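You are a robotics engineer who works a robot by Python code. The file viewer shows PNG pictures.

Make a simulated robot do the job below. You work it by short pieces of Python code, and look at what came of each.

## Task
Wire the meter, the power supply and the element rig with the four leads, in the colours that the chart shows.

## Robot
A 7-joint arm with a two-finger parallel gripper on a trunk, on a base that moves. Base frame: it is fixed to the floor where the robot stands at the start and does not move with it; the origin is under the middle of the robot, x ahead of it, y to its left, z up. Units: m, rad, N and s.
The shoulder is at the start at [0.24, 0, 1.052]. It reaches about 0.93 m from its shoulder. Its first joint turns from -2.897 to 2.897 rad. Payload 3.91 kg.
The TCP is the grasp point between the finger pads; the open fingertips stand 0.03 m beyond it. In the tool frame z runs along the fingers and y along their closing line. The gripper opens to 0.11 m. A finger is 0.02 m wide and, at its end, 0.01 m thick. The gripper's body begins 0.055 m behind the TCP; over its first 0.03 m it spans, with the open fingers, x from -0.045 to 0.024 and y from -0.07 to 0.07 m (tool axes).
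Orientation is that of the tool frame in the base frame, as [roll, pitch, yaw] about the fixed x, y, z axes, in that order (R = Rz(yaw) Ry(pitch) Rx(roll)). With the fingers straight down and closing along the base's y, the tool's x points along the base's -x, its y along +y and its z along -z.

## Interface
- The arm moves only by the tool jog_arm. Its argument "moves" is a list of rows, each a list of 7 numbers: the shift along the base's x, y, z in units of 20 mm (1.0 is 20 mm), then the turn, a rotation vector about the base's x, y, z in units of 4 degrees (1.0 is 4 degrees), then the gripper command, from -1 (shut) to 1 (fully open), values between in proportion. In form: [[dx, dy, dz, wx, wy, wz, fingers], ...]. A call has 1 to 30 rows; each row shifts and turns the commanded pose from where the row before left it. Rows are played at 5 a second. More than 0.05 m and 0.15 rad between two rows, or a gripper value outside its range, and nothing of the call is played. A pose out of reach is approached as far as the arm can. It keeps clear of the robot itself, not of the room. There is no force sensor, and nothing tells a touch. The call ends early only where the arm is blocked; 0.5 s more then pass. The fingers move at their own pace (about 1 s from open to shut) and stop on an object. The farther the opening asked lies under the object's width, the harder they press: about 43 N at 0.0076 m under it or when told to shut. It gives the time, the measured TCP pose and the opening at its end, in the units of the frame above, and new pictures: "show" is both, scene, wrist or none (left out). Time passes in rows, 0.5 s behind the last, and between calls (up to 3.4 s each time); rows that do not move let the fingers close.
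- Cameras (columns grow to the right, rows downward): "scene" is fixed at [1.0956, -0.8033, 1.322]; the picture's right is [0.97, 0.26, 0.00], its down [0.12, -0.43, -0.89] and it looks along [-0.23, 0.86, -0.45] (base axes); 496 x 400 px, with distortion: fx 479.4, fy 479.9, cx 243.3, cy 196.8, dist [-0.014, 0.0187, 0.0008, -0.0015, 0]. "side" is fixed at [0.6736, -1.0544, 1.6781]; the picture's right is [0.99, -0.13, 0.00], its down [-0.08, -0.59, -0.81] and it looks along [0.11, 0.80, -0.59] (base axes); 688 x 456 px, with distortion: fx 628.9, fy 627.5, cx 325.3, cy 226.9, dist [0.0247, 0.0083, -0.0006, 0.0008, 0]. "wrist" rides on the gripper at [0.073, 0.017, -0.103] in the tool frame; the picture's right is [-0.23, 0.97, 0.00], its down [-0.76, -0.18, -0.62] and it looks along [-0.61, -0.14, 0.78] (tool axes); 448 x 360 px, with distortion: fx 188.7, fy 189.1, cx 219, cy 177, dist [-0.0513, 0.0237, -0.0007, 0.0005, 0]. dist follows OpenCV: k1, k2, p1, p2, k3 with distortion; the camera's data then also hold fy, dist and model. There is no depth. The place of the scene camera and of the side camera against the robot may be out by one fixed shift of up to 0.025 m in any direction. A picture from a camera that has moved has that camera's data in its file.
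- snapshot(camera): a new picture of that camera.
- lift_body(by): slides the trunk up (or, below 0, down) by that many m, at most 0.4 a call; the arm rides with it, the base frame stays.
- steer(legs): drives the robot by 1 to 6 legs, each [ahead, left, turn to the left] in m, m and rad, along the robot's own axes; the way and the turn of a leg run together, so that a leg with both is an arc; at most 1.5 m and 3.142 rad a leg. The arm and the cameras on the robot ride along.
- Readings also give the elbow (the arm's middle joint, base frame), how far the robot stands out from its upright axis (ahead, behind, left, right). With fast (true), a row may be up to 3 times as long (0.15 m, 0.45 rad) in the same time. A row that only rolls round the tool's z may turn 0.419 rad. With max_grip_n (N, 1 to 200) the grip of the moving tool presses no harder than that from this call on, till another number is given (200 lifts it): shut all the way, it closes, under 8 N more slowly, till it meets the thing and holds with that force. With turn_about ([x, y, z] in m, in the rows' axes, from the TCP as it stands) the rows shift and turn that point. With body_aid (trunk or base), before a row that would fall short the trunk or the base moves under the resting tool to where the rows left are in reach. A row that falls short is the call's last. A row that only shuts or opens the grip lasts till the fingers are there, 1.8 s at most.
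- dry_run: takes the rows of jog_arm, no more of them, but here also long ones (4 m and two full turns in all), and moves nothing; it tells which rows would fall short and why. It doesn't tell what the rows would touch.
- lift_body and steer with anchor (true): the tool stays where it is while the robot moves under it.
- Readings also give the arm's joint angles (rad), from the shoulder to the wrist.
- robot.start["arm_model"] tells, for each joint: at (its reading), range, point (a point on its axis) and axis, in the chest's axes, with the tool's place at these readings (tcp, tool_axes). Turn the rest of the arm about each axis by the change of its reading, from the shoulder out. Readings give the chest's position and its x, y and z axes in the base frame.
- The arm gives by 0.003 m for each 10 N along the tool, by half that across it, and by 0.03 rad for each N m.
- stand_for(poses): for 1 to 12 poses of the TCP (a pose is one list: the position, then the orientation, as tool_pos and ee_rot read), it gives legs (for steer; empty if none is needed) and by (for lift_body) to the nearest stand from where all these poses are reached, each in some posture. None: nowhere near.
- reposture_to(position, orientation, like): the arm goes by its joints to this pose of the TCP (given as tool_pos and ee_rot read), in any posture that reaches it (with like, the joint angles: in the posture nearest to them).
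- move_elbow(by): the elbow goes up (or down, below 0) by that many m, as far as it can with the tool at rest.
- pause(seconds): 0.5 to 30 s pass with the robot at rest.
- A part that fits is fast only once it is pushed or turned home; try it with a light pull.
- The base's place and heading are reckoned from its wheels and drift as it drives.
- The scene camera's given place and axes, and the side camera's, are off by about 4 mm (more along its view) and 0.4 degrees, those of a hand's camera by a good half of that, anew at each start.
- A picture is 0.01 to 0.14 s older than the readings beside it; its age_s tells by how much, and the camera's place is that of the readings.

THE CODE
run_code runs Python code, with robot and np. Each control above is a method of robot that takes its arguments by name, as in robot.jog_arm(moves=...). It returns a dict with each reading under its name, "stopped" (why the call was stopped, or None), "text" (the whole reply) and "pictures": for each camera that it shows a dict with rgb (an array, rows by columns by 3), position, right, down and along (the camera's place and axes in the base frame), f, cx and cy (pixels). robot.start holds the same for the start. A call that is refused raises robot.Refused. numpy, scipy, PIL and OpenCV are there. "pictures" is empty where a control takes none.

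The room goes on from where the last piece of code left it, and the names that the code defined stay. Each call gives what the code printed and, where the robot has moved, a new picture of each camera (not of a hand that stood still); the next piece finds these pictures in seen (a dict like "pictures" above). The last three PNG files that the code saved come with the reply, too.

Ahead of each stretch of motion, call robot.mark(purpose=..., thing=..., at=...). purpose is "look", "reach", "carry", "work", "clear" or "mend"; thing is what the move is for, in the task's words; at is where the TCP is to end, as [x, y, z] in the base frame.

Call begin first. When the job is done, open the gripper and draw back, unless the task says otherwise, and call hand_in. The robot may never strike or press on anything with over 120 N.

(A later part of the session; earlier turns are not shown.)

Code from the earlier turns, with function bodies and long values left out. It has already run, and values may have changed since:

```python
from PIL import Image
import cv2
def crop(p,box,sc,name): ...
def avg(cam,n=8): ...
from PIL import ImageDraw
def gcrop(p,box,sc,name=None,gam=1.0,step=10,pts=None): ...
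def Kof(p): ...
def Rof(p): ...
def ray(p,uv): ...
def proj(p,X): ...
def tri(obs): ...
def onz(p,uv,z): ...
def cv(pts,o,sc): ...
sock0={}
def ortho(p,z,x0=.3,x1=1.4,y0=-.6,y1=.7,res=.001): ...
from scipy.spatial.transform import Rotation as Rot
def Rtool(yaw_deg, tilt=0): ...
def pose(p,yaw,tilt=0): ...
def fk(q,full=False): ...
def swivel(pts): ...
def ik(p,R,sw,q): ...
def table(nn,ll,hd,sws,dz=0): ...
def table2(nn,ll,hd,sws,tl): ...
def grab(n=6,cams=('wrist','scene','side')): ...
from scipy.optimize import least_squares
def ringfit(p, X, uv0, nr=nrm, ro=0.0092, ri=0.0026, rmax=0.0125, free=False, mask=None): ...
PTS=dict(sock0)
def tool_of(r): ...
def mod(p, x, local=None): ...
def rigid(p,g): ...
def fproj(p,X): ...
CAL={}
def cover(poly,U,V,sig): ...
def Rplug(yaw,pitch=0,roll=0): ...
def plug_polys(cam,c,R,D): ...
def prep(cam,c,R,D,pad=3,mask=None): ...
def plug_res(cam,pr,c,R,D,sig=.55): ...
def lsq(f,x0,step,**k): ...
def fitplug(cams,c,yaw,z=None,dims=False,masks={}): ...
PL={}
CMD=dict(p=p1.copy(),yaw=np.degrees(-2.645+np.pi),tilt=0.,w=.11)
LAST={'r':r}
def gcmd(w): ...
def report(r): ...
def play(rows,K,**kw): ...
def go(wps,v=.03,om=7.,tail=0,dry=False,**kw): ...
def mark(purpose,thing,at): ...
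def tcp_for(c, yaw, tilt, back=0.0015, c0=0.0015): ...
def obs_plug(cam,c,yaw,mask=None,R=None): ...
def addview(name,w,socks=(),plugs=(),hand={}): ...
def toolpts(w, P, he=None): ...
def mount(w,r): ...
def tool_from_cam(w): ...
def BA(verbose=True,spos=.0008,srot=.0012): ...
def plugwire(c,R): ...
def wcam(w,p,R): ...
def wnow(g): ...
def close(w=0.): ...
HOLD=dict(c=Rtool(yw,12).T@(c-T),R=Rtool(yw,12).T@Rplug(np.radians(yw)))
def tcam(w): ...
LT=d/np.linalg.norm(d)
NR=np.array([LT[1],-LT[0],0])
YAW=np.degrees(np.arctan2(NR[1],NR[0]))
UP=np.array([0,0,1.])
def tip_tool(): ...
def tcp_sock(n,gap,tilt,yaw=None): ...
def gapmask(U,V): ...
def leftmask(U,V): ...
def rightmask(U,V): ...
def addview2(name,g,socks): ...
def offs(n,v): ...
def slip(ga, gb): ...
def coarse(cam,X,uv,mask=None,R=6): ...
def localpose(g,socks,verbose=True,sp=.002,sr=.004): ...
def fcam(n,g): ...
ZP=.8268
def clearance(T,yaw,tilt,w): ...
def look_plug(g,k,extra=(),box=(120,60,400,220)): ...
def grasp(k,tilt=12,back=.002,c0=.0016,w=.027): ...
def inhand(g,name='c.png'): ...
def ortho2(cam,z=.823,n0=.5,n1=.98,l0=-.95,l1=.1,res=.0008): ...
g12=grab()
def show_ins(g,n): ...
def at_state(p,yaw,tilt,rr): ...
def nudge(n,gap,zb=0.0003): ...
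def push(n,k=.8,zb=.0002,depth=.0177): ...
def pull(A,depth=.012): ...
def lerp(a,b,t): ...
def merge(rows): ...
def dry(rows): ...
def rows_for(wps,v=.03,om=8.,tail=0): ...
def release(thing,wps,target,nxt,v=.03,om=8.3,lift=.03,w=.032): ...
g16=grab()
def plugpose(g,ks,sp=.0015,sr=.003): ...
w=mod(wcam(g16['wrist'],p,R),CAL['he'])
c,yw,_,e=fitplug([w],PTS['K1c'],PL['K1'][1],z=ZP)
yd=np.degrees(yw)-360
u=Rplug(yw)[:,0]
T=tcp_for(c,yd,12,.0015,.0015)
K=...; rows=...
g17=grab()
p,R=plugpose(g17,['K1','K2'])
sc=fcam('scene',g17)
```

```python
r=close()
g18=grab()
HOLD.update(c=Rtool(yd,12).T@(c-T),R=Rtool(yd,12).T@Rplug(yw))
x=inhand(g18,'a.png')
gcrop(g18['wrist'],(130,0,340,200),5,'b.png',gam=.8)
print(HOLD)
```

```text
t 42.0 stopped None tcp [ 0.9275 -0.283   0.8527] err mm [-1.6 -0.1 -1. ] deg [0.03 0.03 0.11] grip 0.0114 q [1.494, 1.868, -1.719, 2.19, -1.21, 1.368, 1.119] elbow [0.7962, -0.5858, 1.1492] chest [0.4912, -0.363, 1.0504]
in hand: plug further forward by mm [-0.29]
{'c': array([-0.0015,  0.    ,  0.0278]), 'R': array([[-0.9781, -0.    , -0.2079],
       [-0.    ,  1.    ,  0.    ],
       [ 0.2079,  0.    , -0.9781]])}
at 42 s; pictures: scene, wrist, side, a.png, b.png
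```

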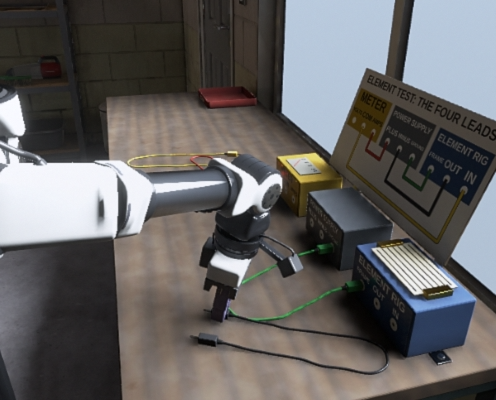

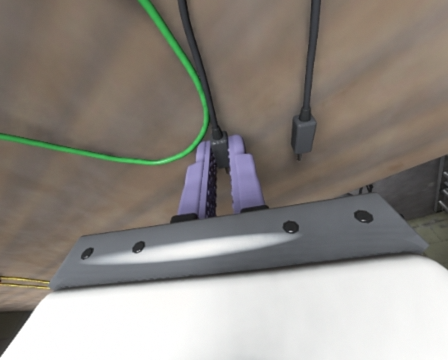

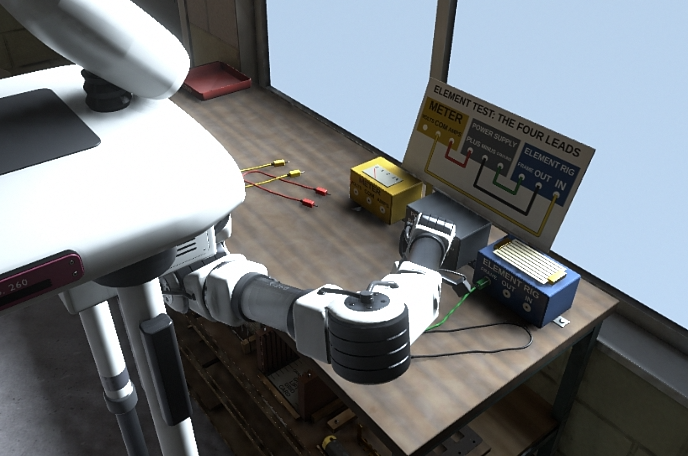

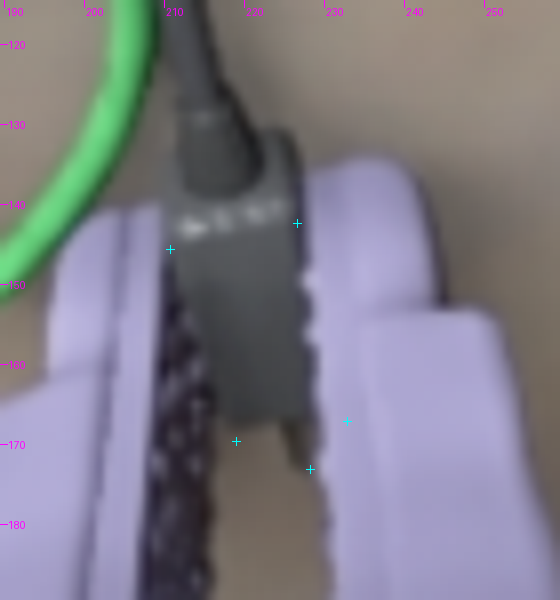

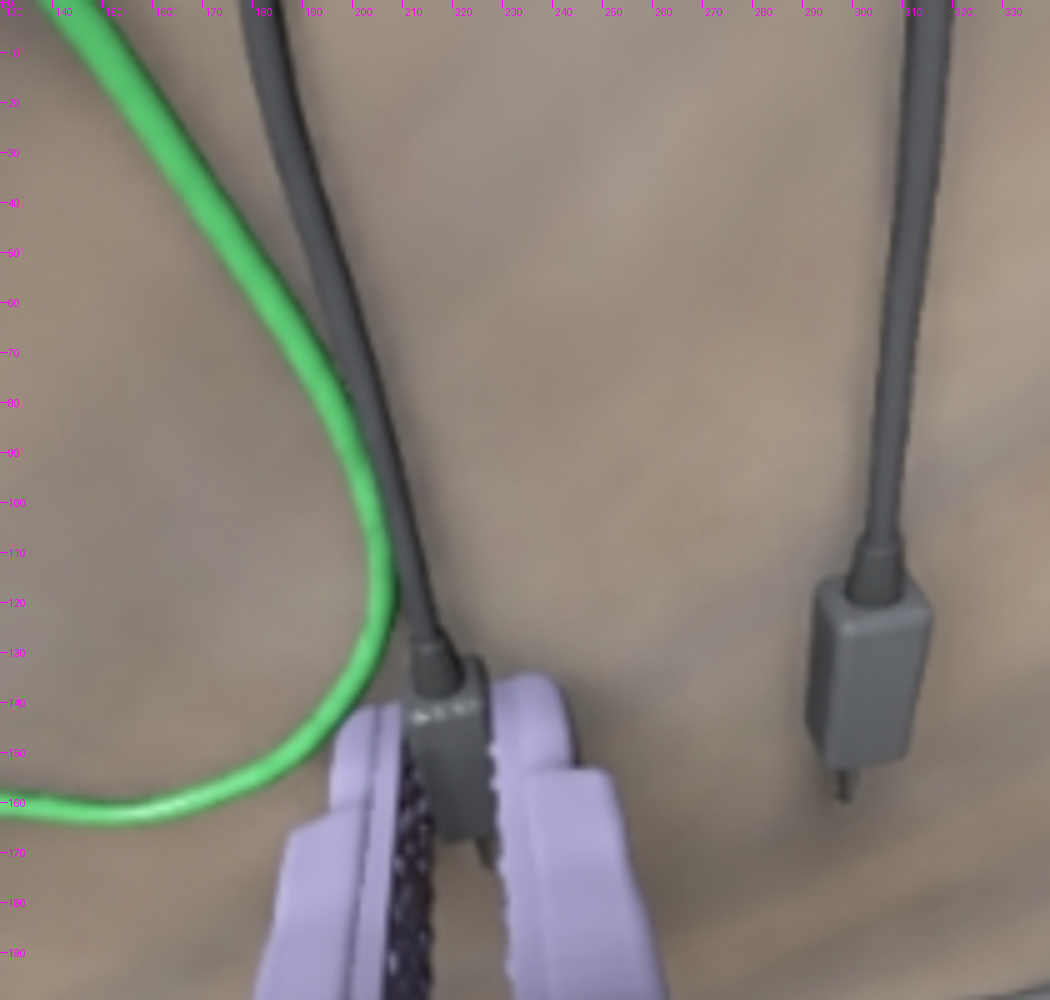

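```python
HOLD['c']=HOLD['c']-HOLD['R'][:,0]*.002
def W_(n,l,z): return n*NR+l*LT+UP*z
p0=CMD['p'].copy();E=tcp_sock('MINUS',.008,12)
print(p0@NR,p0@LT,E@NR,E@LT,E[2])
wps=[(p0+UP*.03-LT*.008,CMD['yaw']+6,12,0),(W_(.70,-.68,.965),-135,10,0),(W_(.735,-.62,.985),-60,10,0),(W_(.79,-.555,.945),YAW,12,0)]
rows,K=rows_for(wps,.03,8.4);dry(rows)
mark('carry','black lead',tcp_sock('MINUS',-.013,12))
r=play(rows,K)
g19=grab(3)
gcrop(g19['scene'],(150,170,420,400),4,'a.png',gam=.7)
```

```text
0.6802284935807885 -0.693269434482133 0.862388013673734 -0.549722543397408 0.8793326940409784
27 rows: every row is in reach
t 47.8 stopped None tcp [ 0.9573 -0.1065  0.9427] err mm [-2.   2.5 -2.3] deg [ 0.02 -0.22 -0.06] grip 0.0117 q [1.089, 1.665, -1.358, 2.171, -1.564, 1.595, -2.054] elbow [0.8952, -0.4863, 1.0898] chest [0.4911, -0.3613, 1.0514]
at 48 s; pictures: scene, wrist, side, a.png
```

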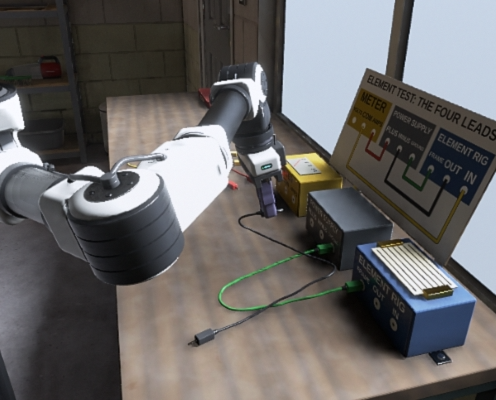

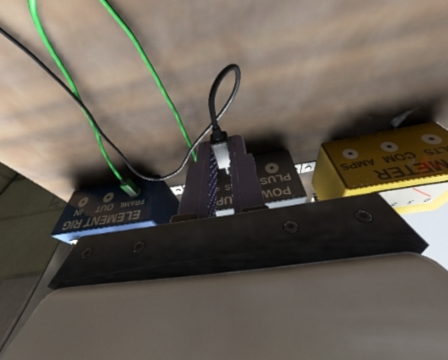

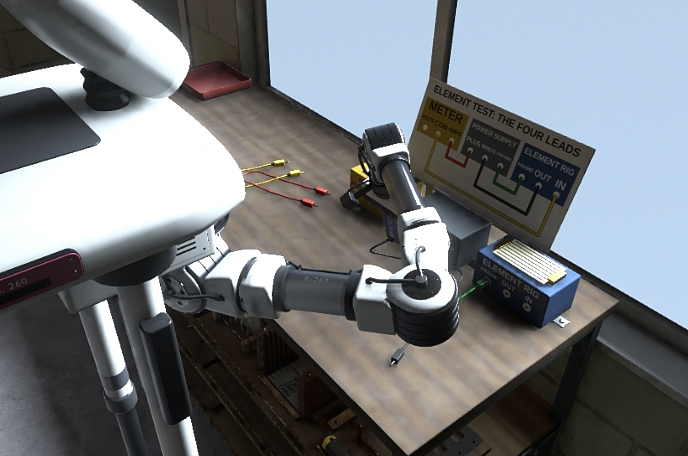

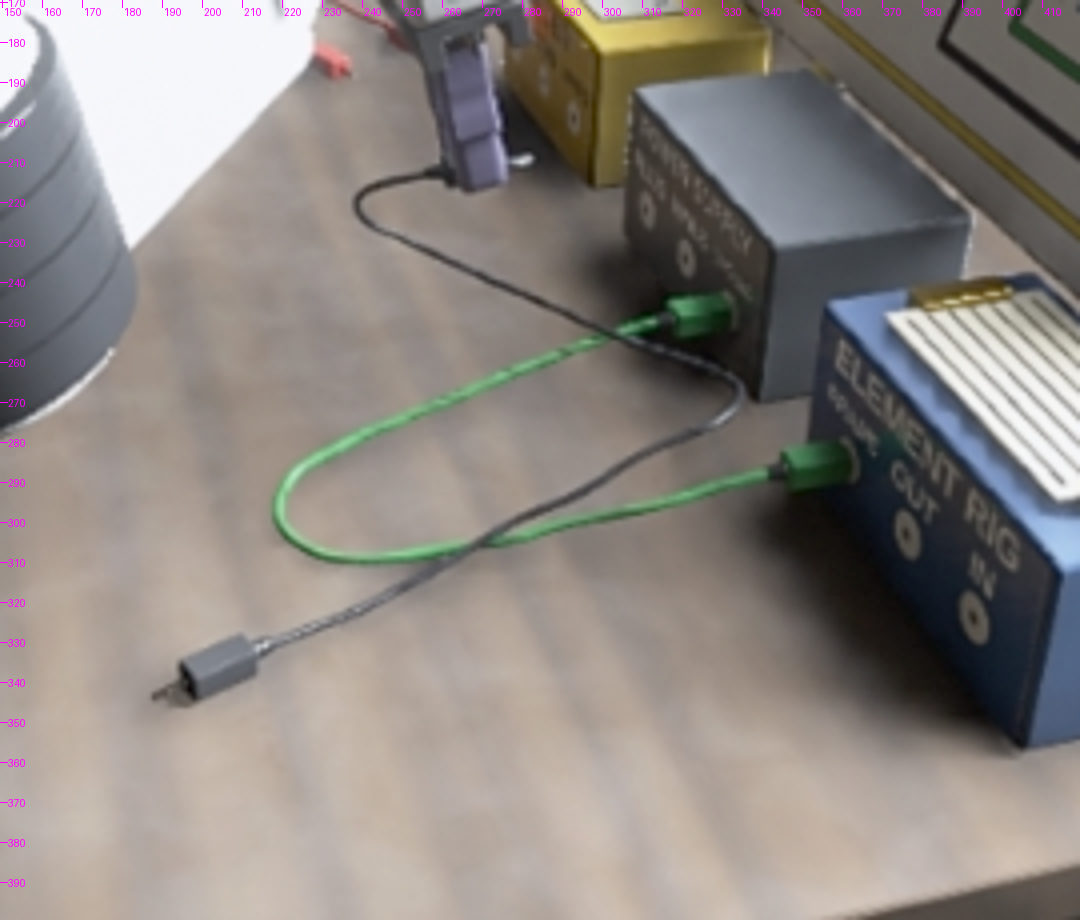

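```python
wps=[(E-NR*.052+UP*.012,YAW,12,0),(E-NR*.028+UP*.0005,YAW,12,0),(E,YAW,12,0)]
r=go(wps,v=.02,tail=2)
g20=grab()
gcrop(g20['scene'],(170,190,400,370),5,'a.png',gam=.7)
gcrop(g20['wrist'],(0,20,448,230),3,'c.png',gam=.7)
localpose(g20,[('PLUS',rightmask),('MINUS',gapmask),('AMPS',None)]);offs('MINUS','x');show_ins(g20,'MINUS')
```

```text
t 49.7 stopped None tcp [ 1.0195 -0.0685  0.8776] err mm [-0.8  1.2 -1.7] deg [-0.04  0.01 -0.11] grip 0.0117 q [0.962, 1.585, -1.511, 1.953, -1.712, 1.506, -2.149] elbow [0.9133, -0.4449, 1.0587] chest [0.4923, -0.3624, 1.0522]
  PLUS [283.4 167.7] [-1.89  1.8 ] 0.63 3.0
  MINUS [229.6 177.3] [-1.54  1.62] 0.66 1.9
  AMPS [412.7 144.4] [-2.96  1.91] 0.76 2.7
  cost 0.6 tool-cmd (ahead,left,up) [-1.21  1.66 -0.54] rot deg [ 0.07  0.04 -0.07]
socket minus tip: ahead,left,up mm [ 9.2295 -1.65    0.5687] pin dir [ 1.     -0.0013 -0.0008]
at 50 s; pictures: scene, wrist, side, a.png, c.png, b.png
```

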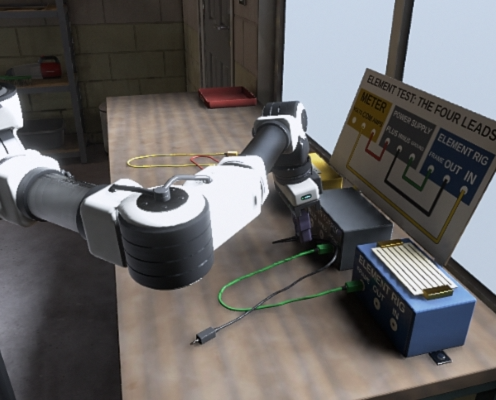

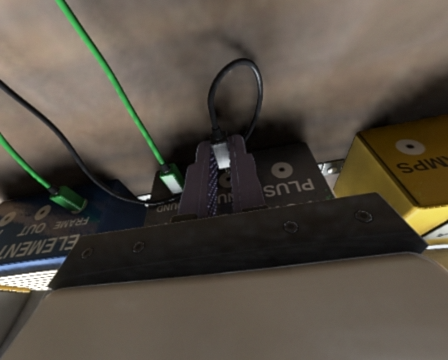

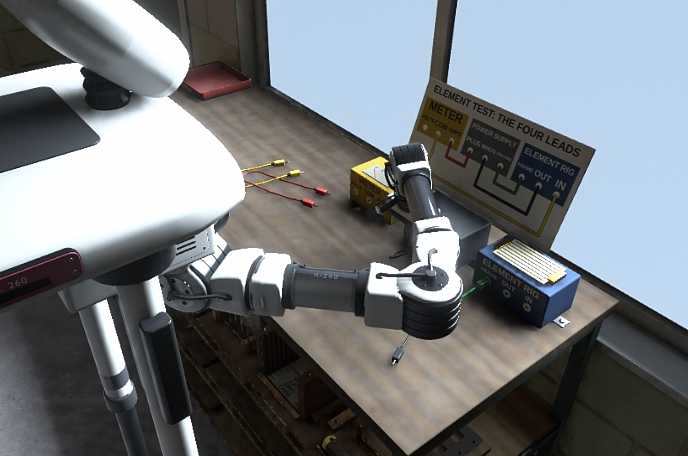

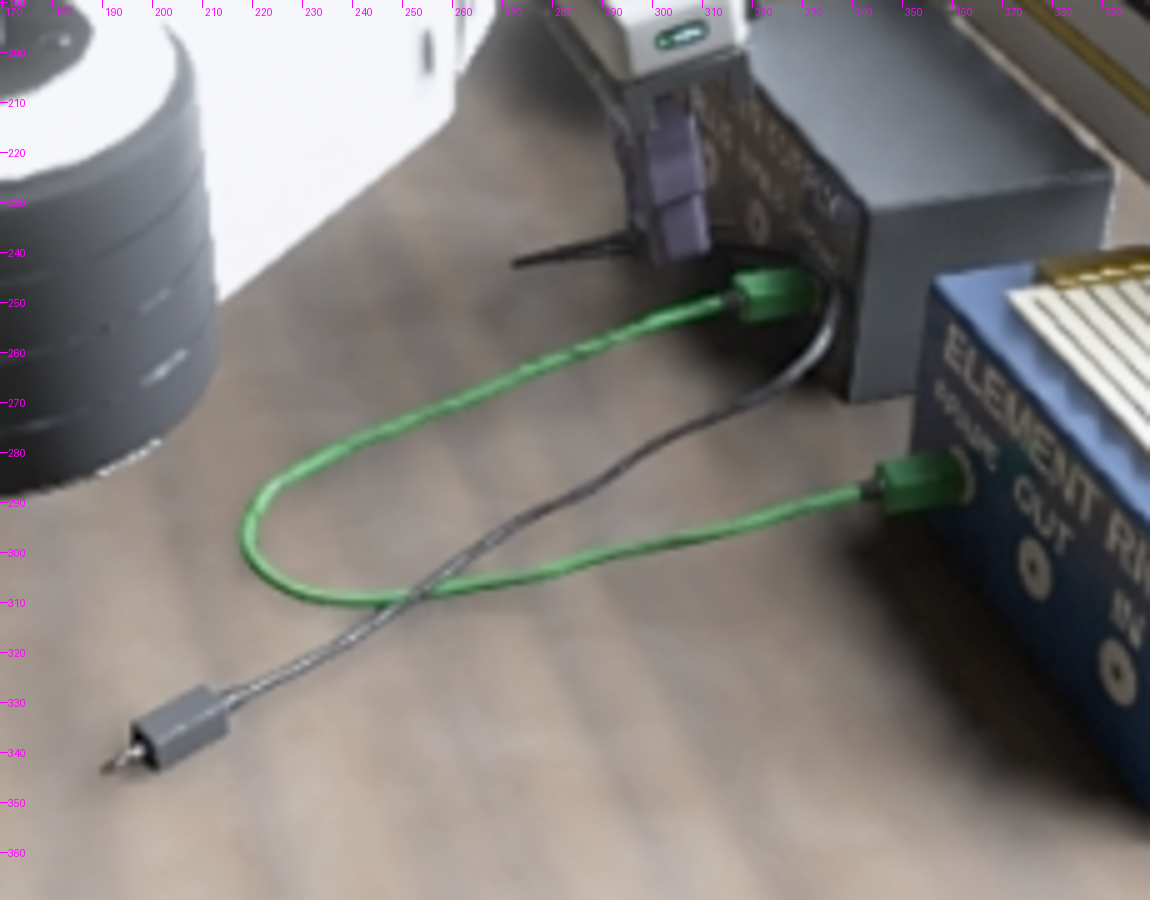

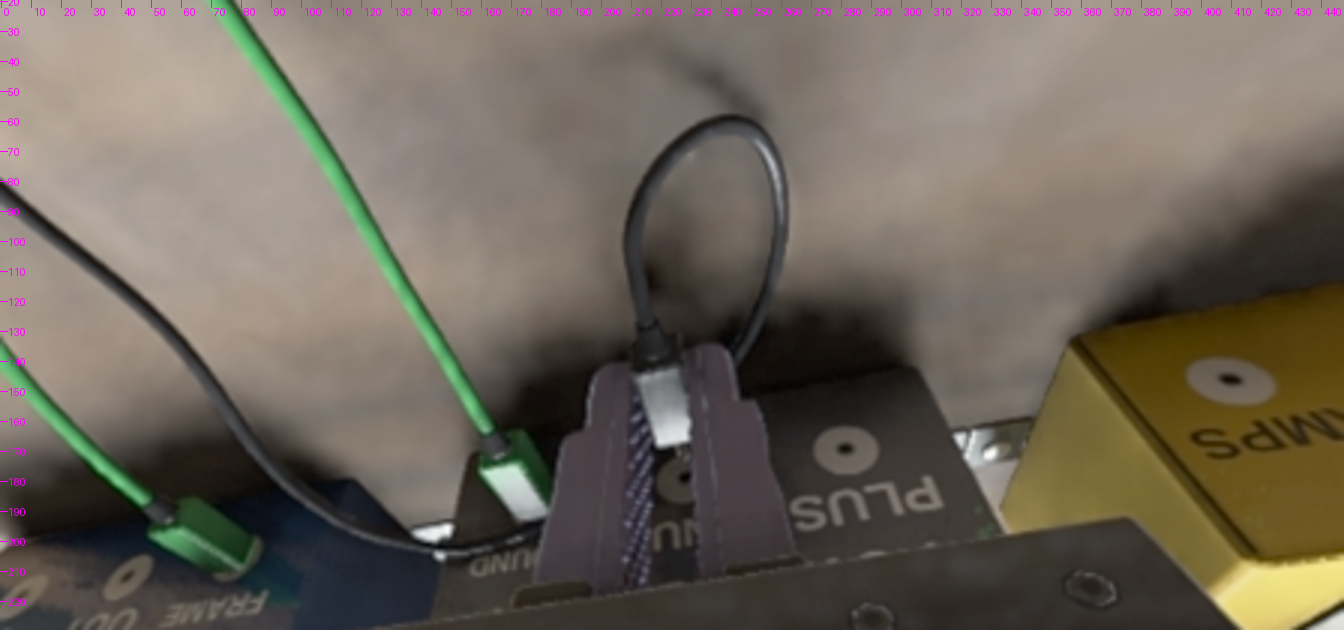

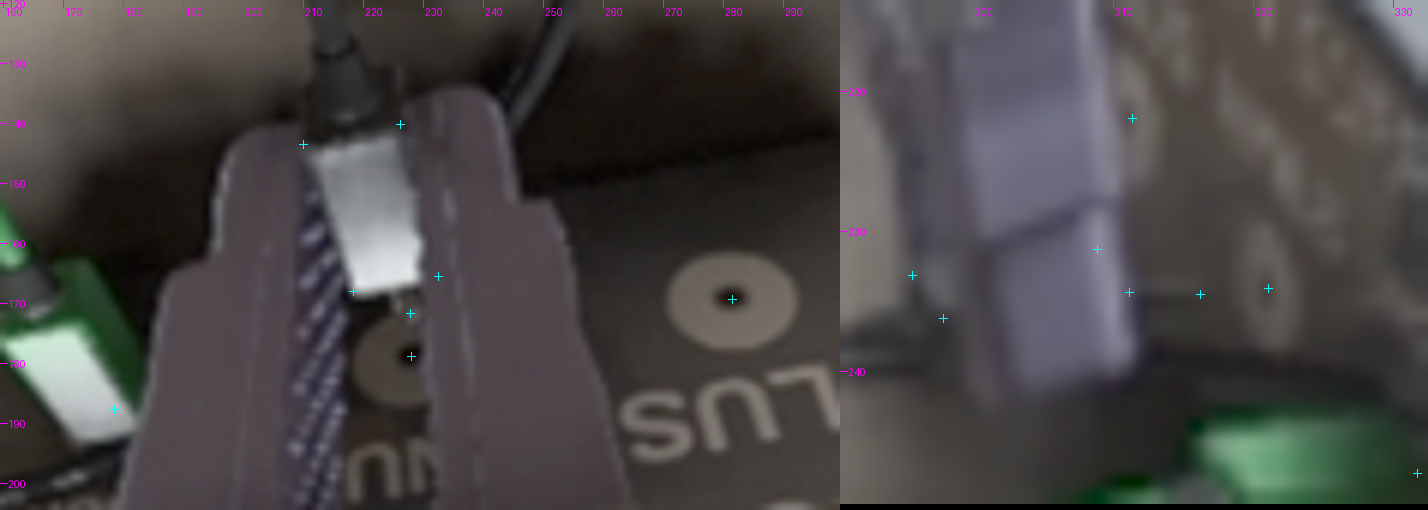

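```python
p,R=CAL['tools']['x'];sc=CAL['cams']['scene']
print(np.round(g20['scene']['fl'].mean(2)[230:241,309:322]).astype(int))
print(fproj(sc,p+R@tip_tool()),fproj(sc,PTS['MINUS']),ringfit(g20['scene'],sock0['MINUS'],(321,234),ro=.0091,ri=.0027))
def strip(g,n,p):
    t=fproj(sc,p)[0];u,v=t
    M=np.float32([[16,0,-(u-14)*16],[0,16,-(v-9)*16]])
    a=cv2.warpAffine(g['scene']['fl'].astype(np.float32),M,(24*16,18*16),flags=cv2.INTER_CUBIC)
    a=np.clip(a/45,0,1)*255;im=Image.fromarray(a.astype(np.uint8));d=ImageDraw.Draw(im);d.line([14*16-5,144,14*16+5,144],fill=(0,255,255));d.line([224,139,224,149],fill=(0,255,255));return im
im=Image.new('RGB',(768,288));im.paste(strip(g20,'MINUS',p+R@tip_tool()),(0,0));im.paste(strip(g12,'GROUND',PTS['GROUND']-NR*.00639+LT*.00077-UP*.00128),(384,0));im=im.resize((1536,576));im.save('a.png')
```

```text
[[89 60 28 23 24 22 21 20 21 22 26 36 40]
 [90 64 28 22 22 22 21 20 20 20 26 37 42]
 [87 72 32 21 21 20 20 20 19 20 28 38 41]
 [82 82 39 22 22 22 22 21 19 20 28 35 33]
 [77 87 45 25 24 25 24 23 19 19 27 32 25]
 [73 91 42 14 13 13 13 15 16 17 24 32 26]
 [68 89 43 16 16 16 16 16 16 16 19 30 34]
 [64 82 51 18 16 16 15 15 15 15 16 25 33]
 [59 75 65 21  9 10 11 11 12 14 15 19 29]
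 [50 63 51 15  6  7  6  6  6  8  7  7 10]
 [31 36 22  9  9  8  7  7  8  7  7  7  7]]
[[316.2397 234.5484]] [[321.1344 234.074 ]] (array([320.9663, 234.0866,   0.5408]), np.float64(2.3696157830931237))
at 50 s; pictures: a.png
```

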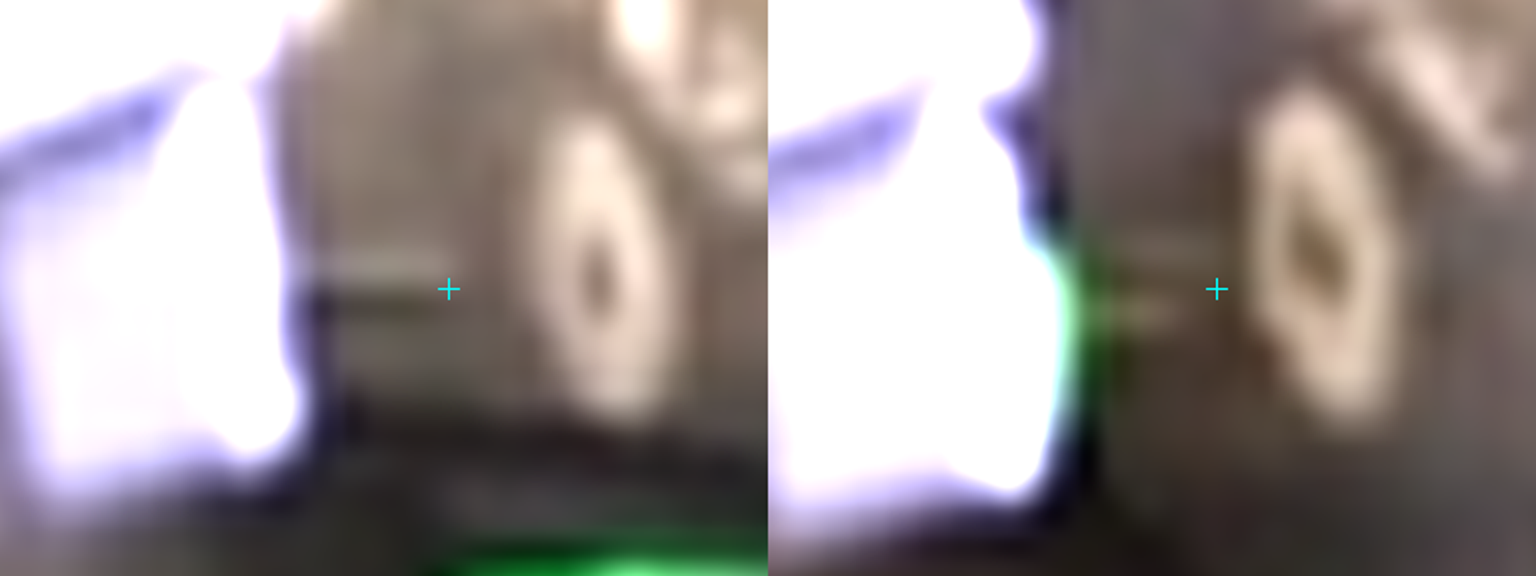

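```python
mark('work','black lead',tcp_sock('MINUS',-.013,12))
r=go([(nudge('MINUS',.002),YAW,12,0)],v=.005,tail=1)
g21=grab()
localpose(g21,[('PLUS',rightmask),('MINUS',gapmask),('AMPS',None)]);offs('MINUS','x');show_ins(g21,'MINUS')
gcrop(g21['wrist'],(100,40,330,220),5,'a.png',gam=.6)
```

```text
socket minus tip: ahead,left,up mm [ 9.2295 -1.65    0.5687] pin dir [ 1.     -0.0013 -0.0008]
t 50.4 stopped None tcp [ 1.0244 -0.0681  0.878 ] err mm [-3.1 -0.4 -1.6] deg [-0.01  0.09 -0.32] grip 0.0117 q [0.956, 1.585, -1.513, 1.93, -1.71, 1.503, -2.166] elbow [0.9192, -0.443, 1.0603] chest [0.4923, -0.3623, 1.0522]
  PLUS [285.6 161.5] [-0.57  2.94] 0.63 3.0
  MINUS [230.  171.7] [0.15 3.14] 0.54 2.0
  AMPS [420.4 136.6] [-1.96  3.33] 0.75 3.3
  cost 1.4 tool-cmd (ahead,left,up) [-2.62  0.53 -1.06] rot deg [ 0.13  0.12 -0.2 ]
socket minus tip: ahead,left,up mm [3.4499 1.1679 0.8557] pin dir [ 1.     -0.0036 -0.0021]
at 50 s; pictures: scene, wrist, side, b.png, a.png
```

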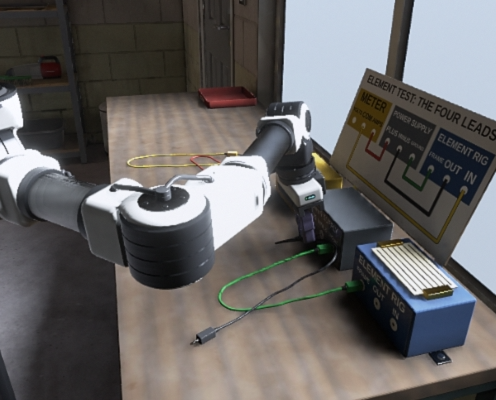

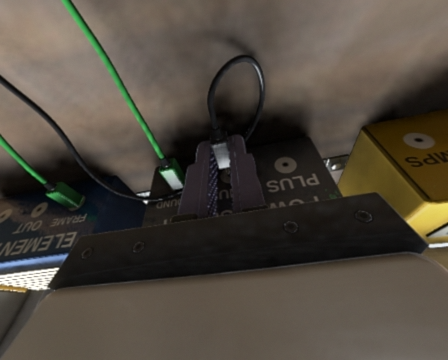

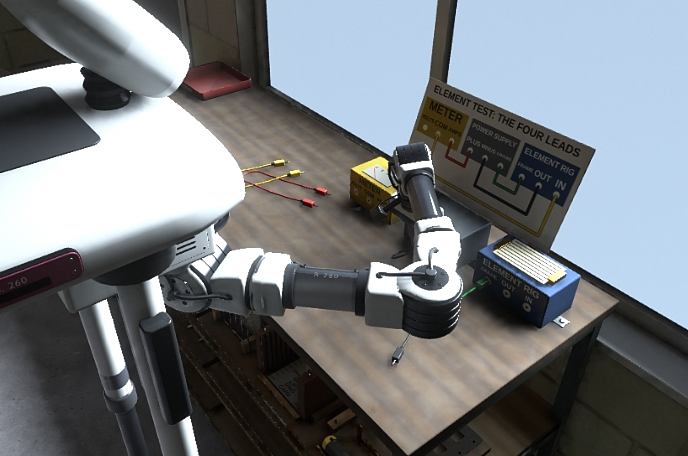

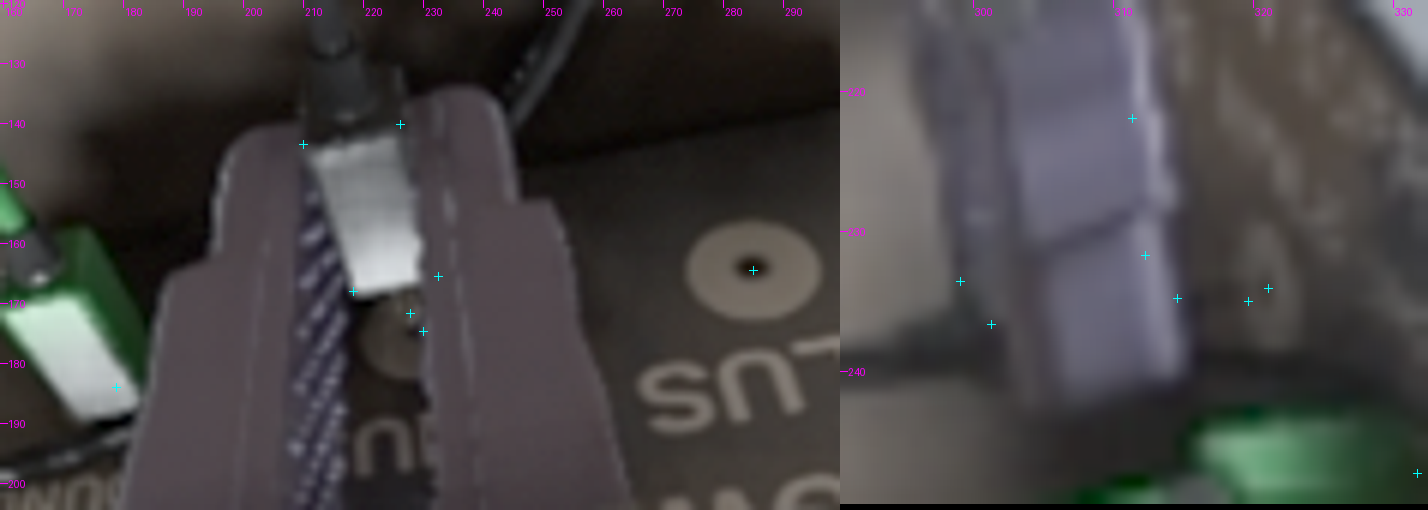

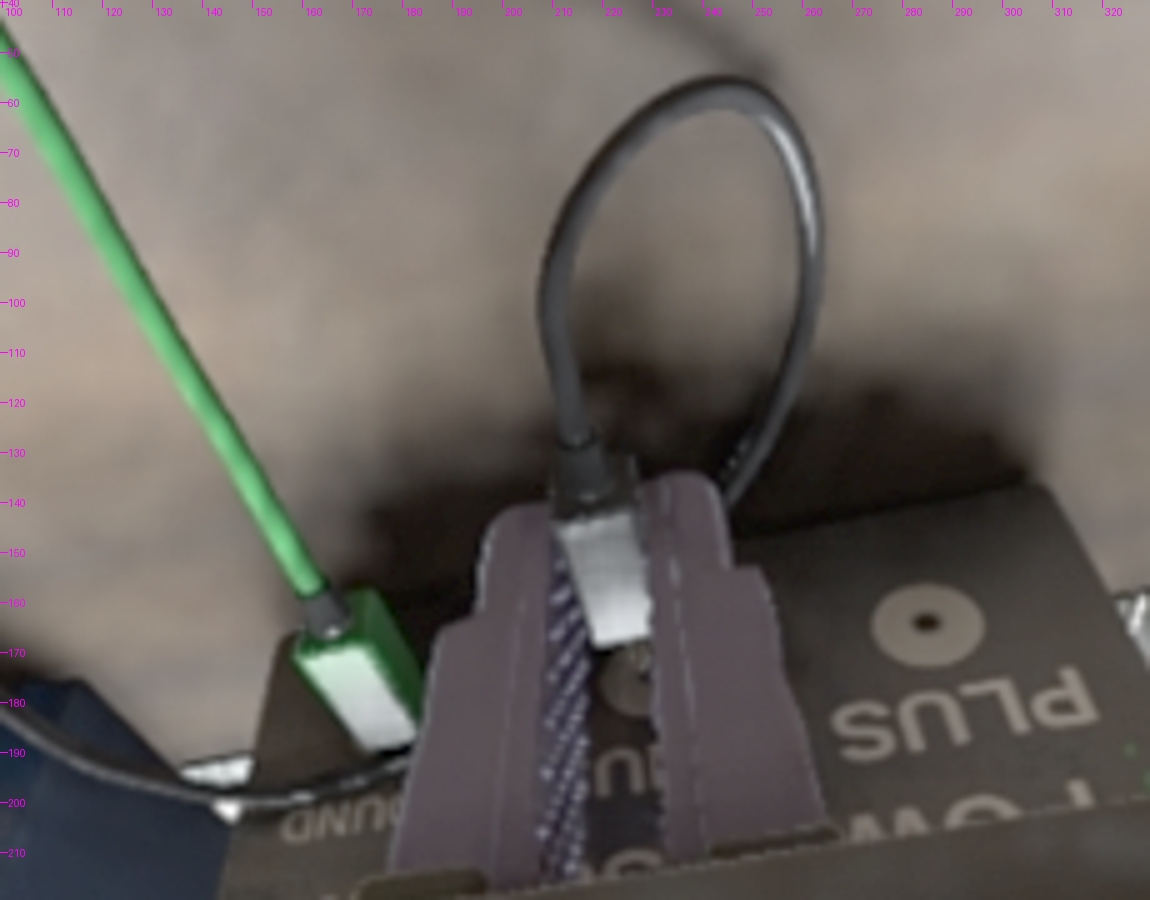

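```python
def enter(n,k=.8,zb=.0003,depth=.0065):
    t,d=offs(n,'x');A=CMD['p']+NR*(d@NR)+k*(LT*(d@LT)+UP*(d[2]-zb));gap=d@NR;P=[CMD['p'].copy()]
    if gap>.005: P+=[A-NR*gap*.6]
    P+=[A-NR*.0018,A,A+NR*.003,A+NR*depth]
    play([[float(x) for x in (b-a)/.02]+[0.,0.,0.,-1.] for a,b in zip(P[:-1],P[1:])],np.r_[P[-1],CMD['yaw'],CMD['tilt'],0]);return A
def home(A,depth=.0177):
    P=[CMD['p'].copy()];P+=[lerp(P[0],A+NR*depth,t) for t in(.35,.7,.92,1,1)]
    play([[float(x) for x in (b-a)/.02]+[0.,0.,0.,-1.] for a,b in zip(P[:-1],P[1:])],np.r_[P[-1],CMD['yaw'],CMD['tilt'],0])
A=enter('MINUS')
g22=grab()
localpose(g22,[('PLUS',rightmask),('MINUS',gapmask),('AMPS',None)]);offs('MINUS','x');show_ins(g22,'MINUS')
```

```text
socket minus tip: ahead,left,up mm [3.4499 1.1679 0.8557] pin dir [ 1.     -0.0036 -0.0021]
t 51.6 stopped None tcp [ 1.0333 -0.063   0.8777] err mm [-2.4 -0.9 -2.3] deg [-0.25  0.15 -0.3 ] grip 0.0117 q [0.934, 1.588, -1.515, 1.894, -1.707, 1.504, -2.178] elbow [0.9191, -0.4349, 1.0594] chest [0.4923, -0.3624, 1.0522]
  PLUS [285.  153.2] [-1.11  4.75] 0.62 3.1
numpy/_core/fromnumeric.py:3860: RuntimeWarning: Mean of empty slice.
  return _methods._mean(a, axis=axis, dtype=dtype,
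numpy/_core/_methods.py:144: RuntimeWarning: invalid value encountered in scalar divide
  ret = ret.dtype.type(ret / rcount)
  MINUS [226.8 164.1] [0. 0.] 0.7 nan
  AMPS [427.4 126.2] [-3.18  5.4 ] 0.8 3.0
  cost 23.2 tool-cmd (ahead,left,up) [-2.76  0.74  0.16] rot deg [-0.59  0.31  0.21]
socket minus tip: ahead,left,up mm [-6.2731  0.1376 -0.7048] pin dir [ 1.      0.0036 -0.0054]
at 52 s; pictures: scene, wrist, side, b.png
```

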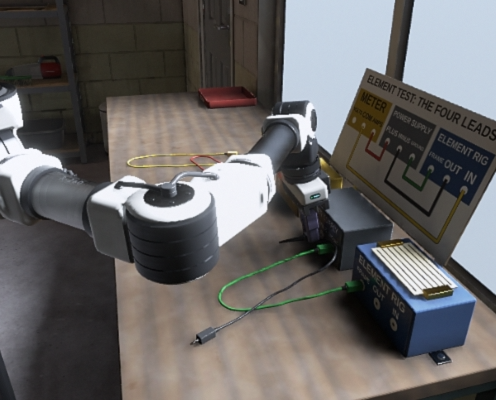

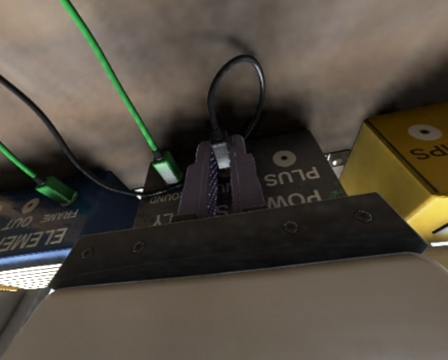

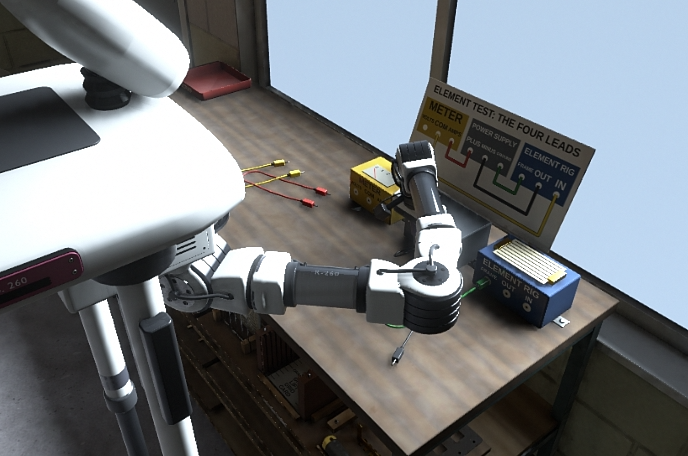

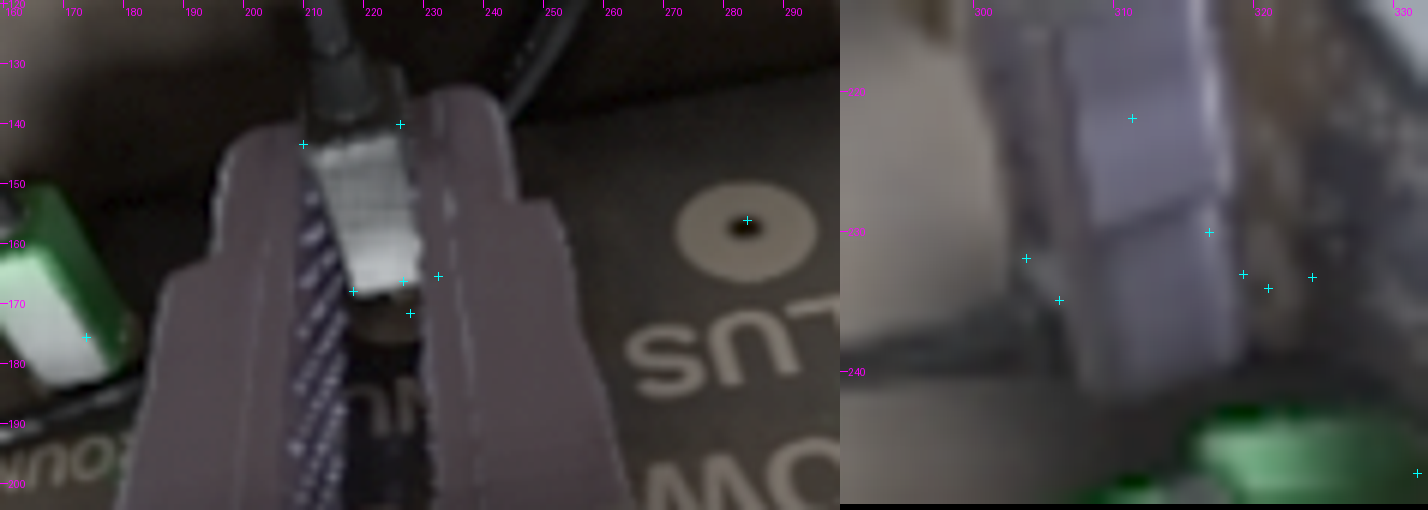

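```python
localpose(g22,[('PLUS',rightmask),('AMPS',None)]);t,d=offs('MINUS','x')
if d@NR<-.0035:
    home(A,.0172)
    g23=grab()
    localpose(g23,[('PLUS',rightmask),('AMPS',None)],sp=.003);offs('MINUS','x');show_ins(g23,'MINUS')
    gcrop(g23['wrist'],(100,40,330,220),5,'a.png',gam=.6)
```

```text
PLUS [285.  153.2] [-1.11  4.75] 0.62 3.1
  AMPS [427.4 126.2] [-3.18  5.4 ] 0.8 3.0
  cost 1.6 tool-cmd (ahead,left,up) [-3.21  1.21 -1.8 ] rot deg [-0.02  0.31 -0.15]
socket minus tip: ahead,left,up mm [-5.8241 -0.4005  1.2559] pin dir [ 1.     -0.0026 -0.0054]
t 52.7 stopped None tcp [ 1.0394 -0.061   0.8777] err mm [-5.7 -4.1 -2.3] deg [-0.4   0.66 -0.11] grip 0.0117 q [0.918, 1.588, -1.517, 1.859, -1.7, 1.504, -2.199] elbow [0.9213, -0.43, 1.062] chest [0.492, -0.3625, 1.0523]
  PLUS [285.4 143.4] [-1.11  7.86] 0.61 3.4
  AMPS [437.1 113.8] [-17.41   8.03] 3.6 9.7
  cost 17.5 tool-cmd (ahead,left,up) [-14.08  -1.22   4.74] rot deg [ 1.    0.43 -0.89]
socket minus tip: ahead,left,up mm [-5.5988  1.9457 -5.2188] pin dir [ 0.9999 -0.0154 -0.0077]
at 53 s; pictures: scene, wrist, side, b.png, a.png
```

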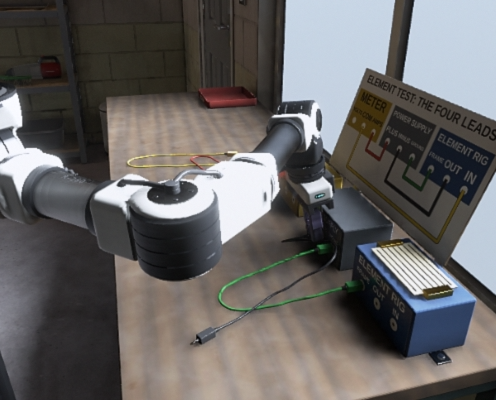

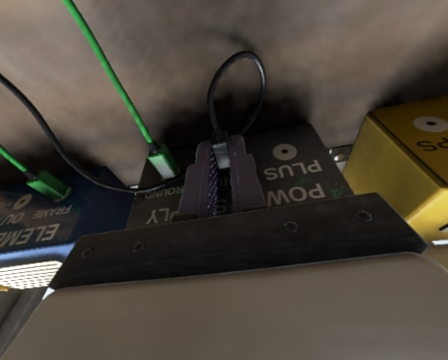

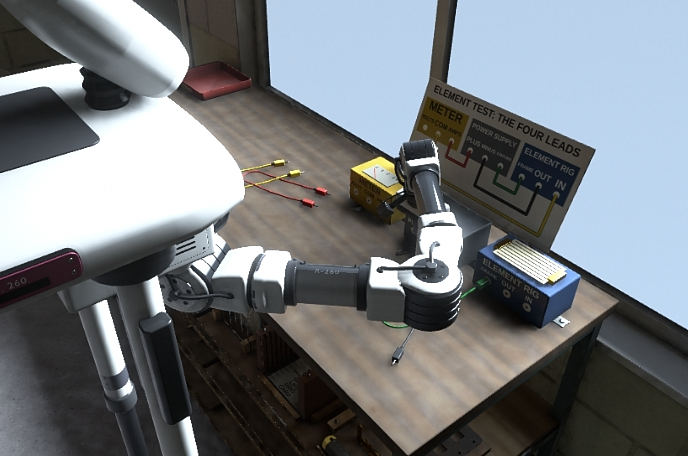

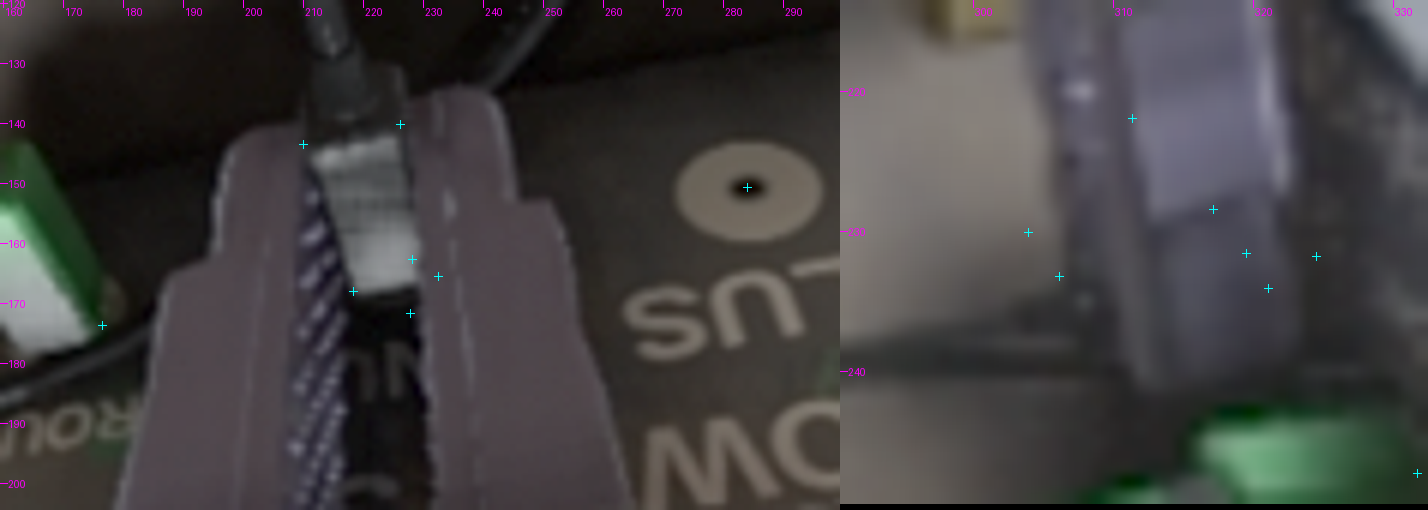

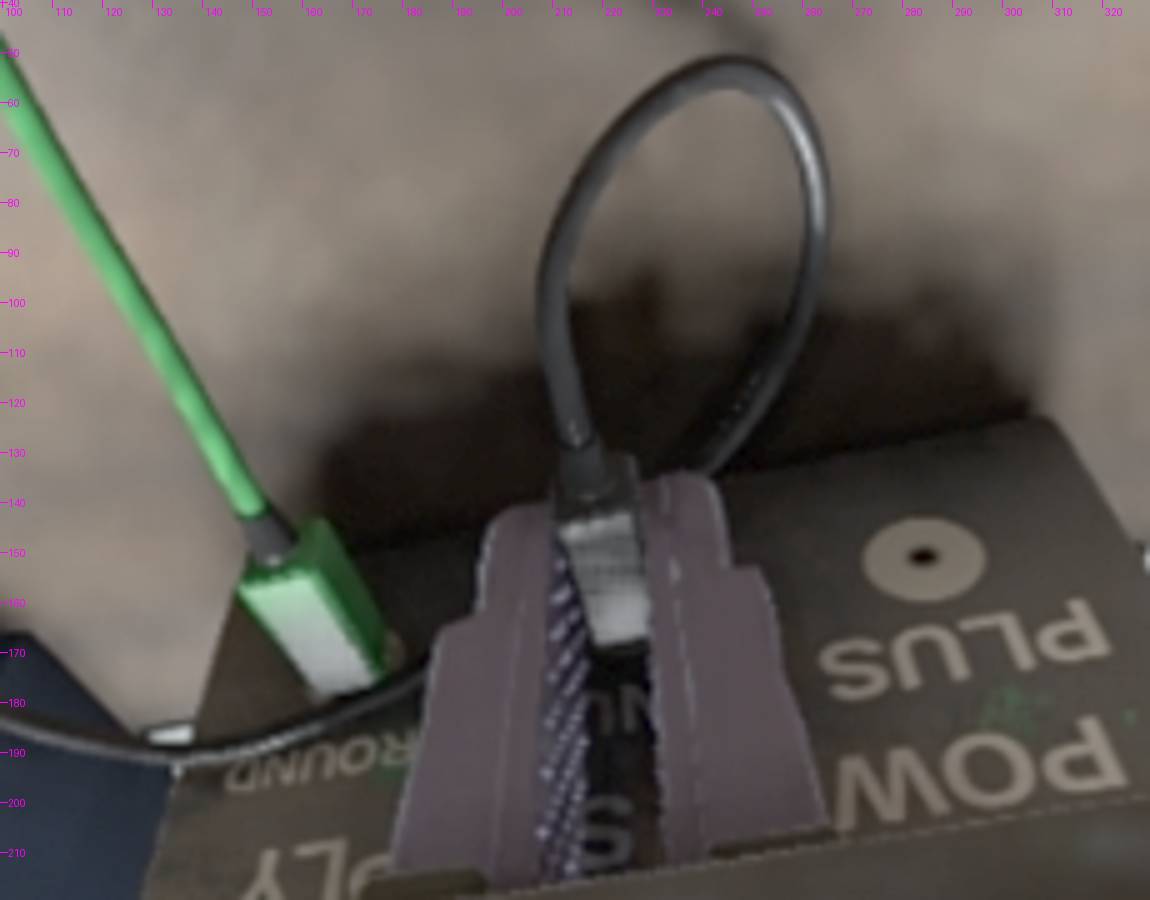

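```python
def wnow(g):
    pr,Rr=tool_of(LAST['r']);pc,Rc=tool_from_cam(g['wrist'])
    Rr=Rot.from_matrix([Rtool(CMD['yaw'],CMD['tilt']),Rr,Rc,Rr,Rc]).mean().as_matrix()
    return wcam(g['wrist'],.25*CMD['p']+.375*(pr+pc),Rr)
localpose(g23,[('PLUS',rightmask),('AMPS',None)]);t,d=offs('MINUS','x')
print('lag vs entry', (A+NR*.0172-CMD['p']))
if d@NR<-.012:
    pull(A,.0128)
    g24=grab()
    localpose(g24,[('PLUS',rightmask),('AMPS',None)]);t,d=offs('MINUS','x')
    sc,sdc=fcam('scene',g24),fcam('side',g24)
    gcrop(sc,(175,305,245,360),14,'a.png',gam=.8)
    gcrop(sdc,(370,330,430,380),14,'b.png',gam=.8)
    ortho2(sc,l1=-.4,res=.0005).save('c.png')
```

```text
PLUS [285.  149.8] [-0.66  1.53] 0.59 3.1
  AMPS [432.6 121.6] [-1.77  1.81] 0.66 5.6
  cost 0.2 tool-cmd (ahead,left,up) [-6.36  1.04 -1.69] rot deg [ 0.01  0.6  -0.07]
socket minus tip: ahead,left,up mm [-13.2334  -0.2925   1.3022] pin dir [ 0.9999 -0.0012 -0.0104]
lag vs entry [0. 0. 0.]
t 53.3 stopped None tcp [ 1.0393 -0.0611  0.8775] err mm [-2.  -2.  -2.5] deg [-0.2   0.18 -0.23] grip 0.0117 q [0.922, 1.588, -1.517, 1.868, -1.705, 1.499, -2.194] elbow [0.9232, -0.4312, 1.06] chest [0.4926, -0.3622, 1.0522]
  PLUS [285.2 150.3] [-0.91  1.01] 0.59 3.1
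  AMPS [432.6 122.1] [-1.91  1.16] 0.67 5.4
  cost 0.1 tool-cmd (ahead,left,up) [-2.38  1.   -1.6 ] rot deg [ 0.    0.21 -0.14]
socket minus tip: ahead,left,up mm [-13.0039  -0.2108   1.0023] pin dir [ 1.     -0.0024 -0.0036]
at 53 s; pictures: scene, wrist, side, a.png, b.png, c.png
```

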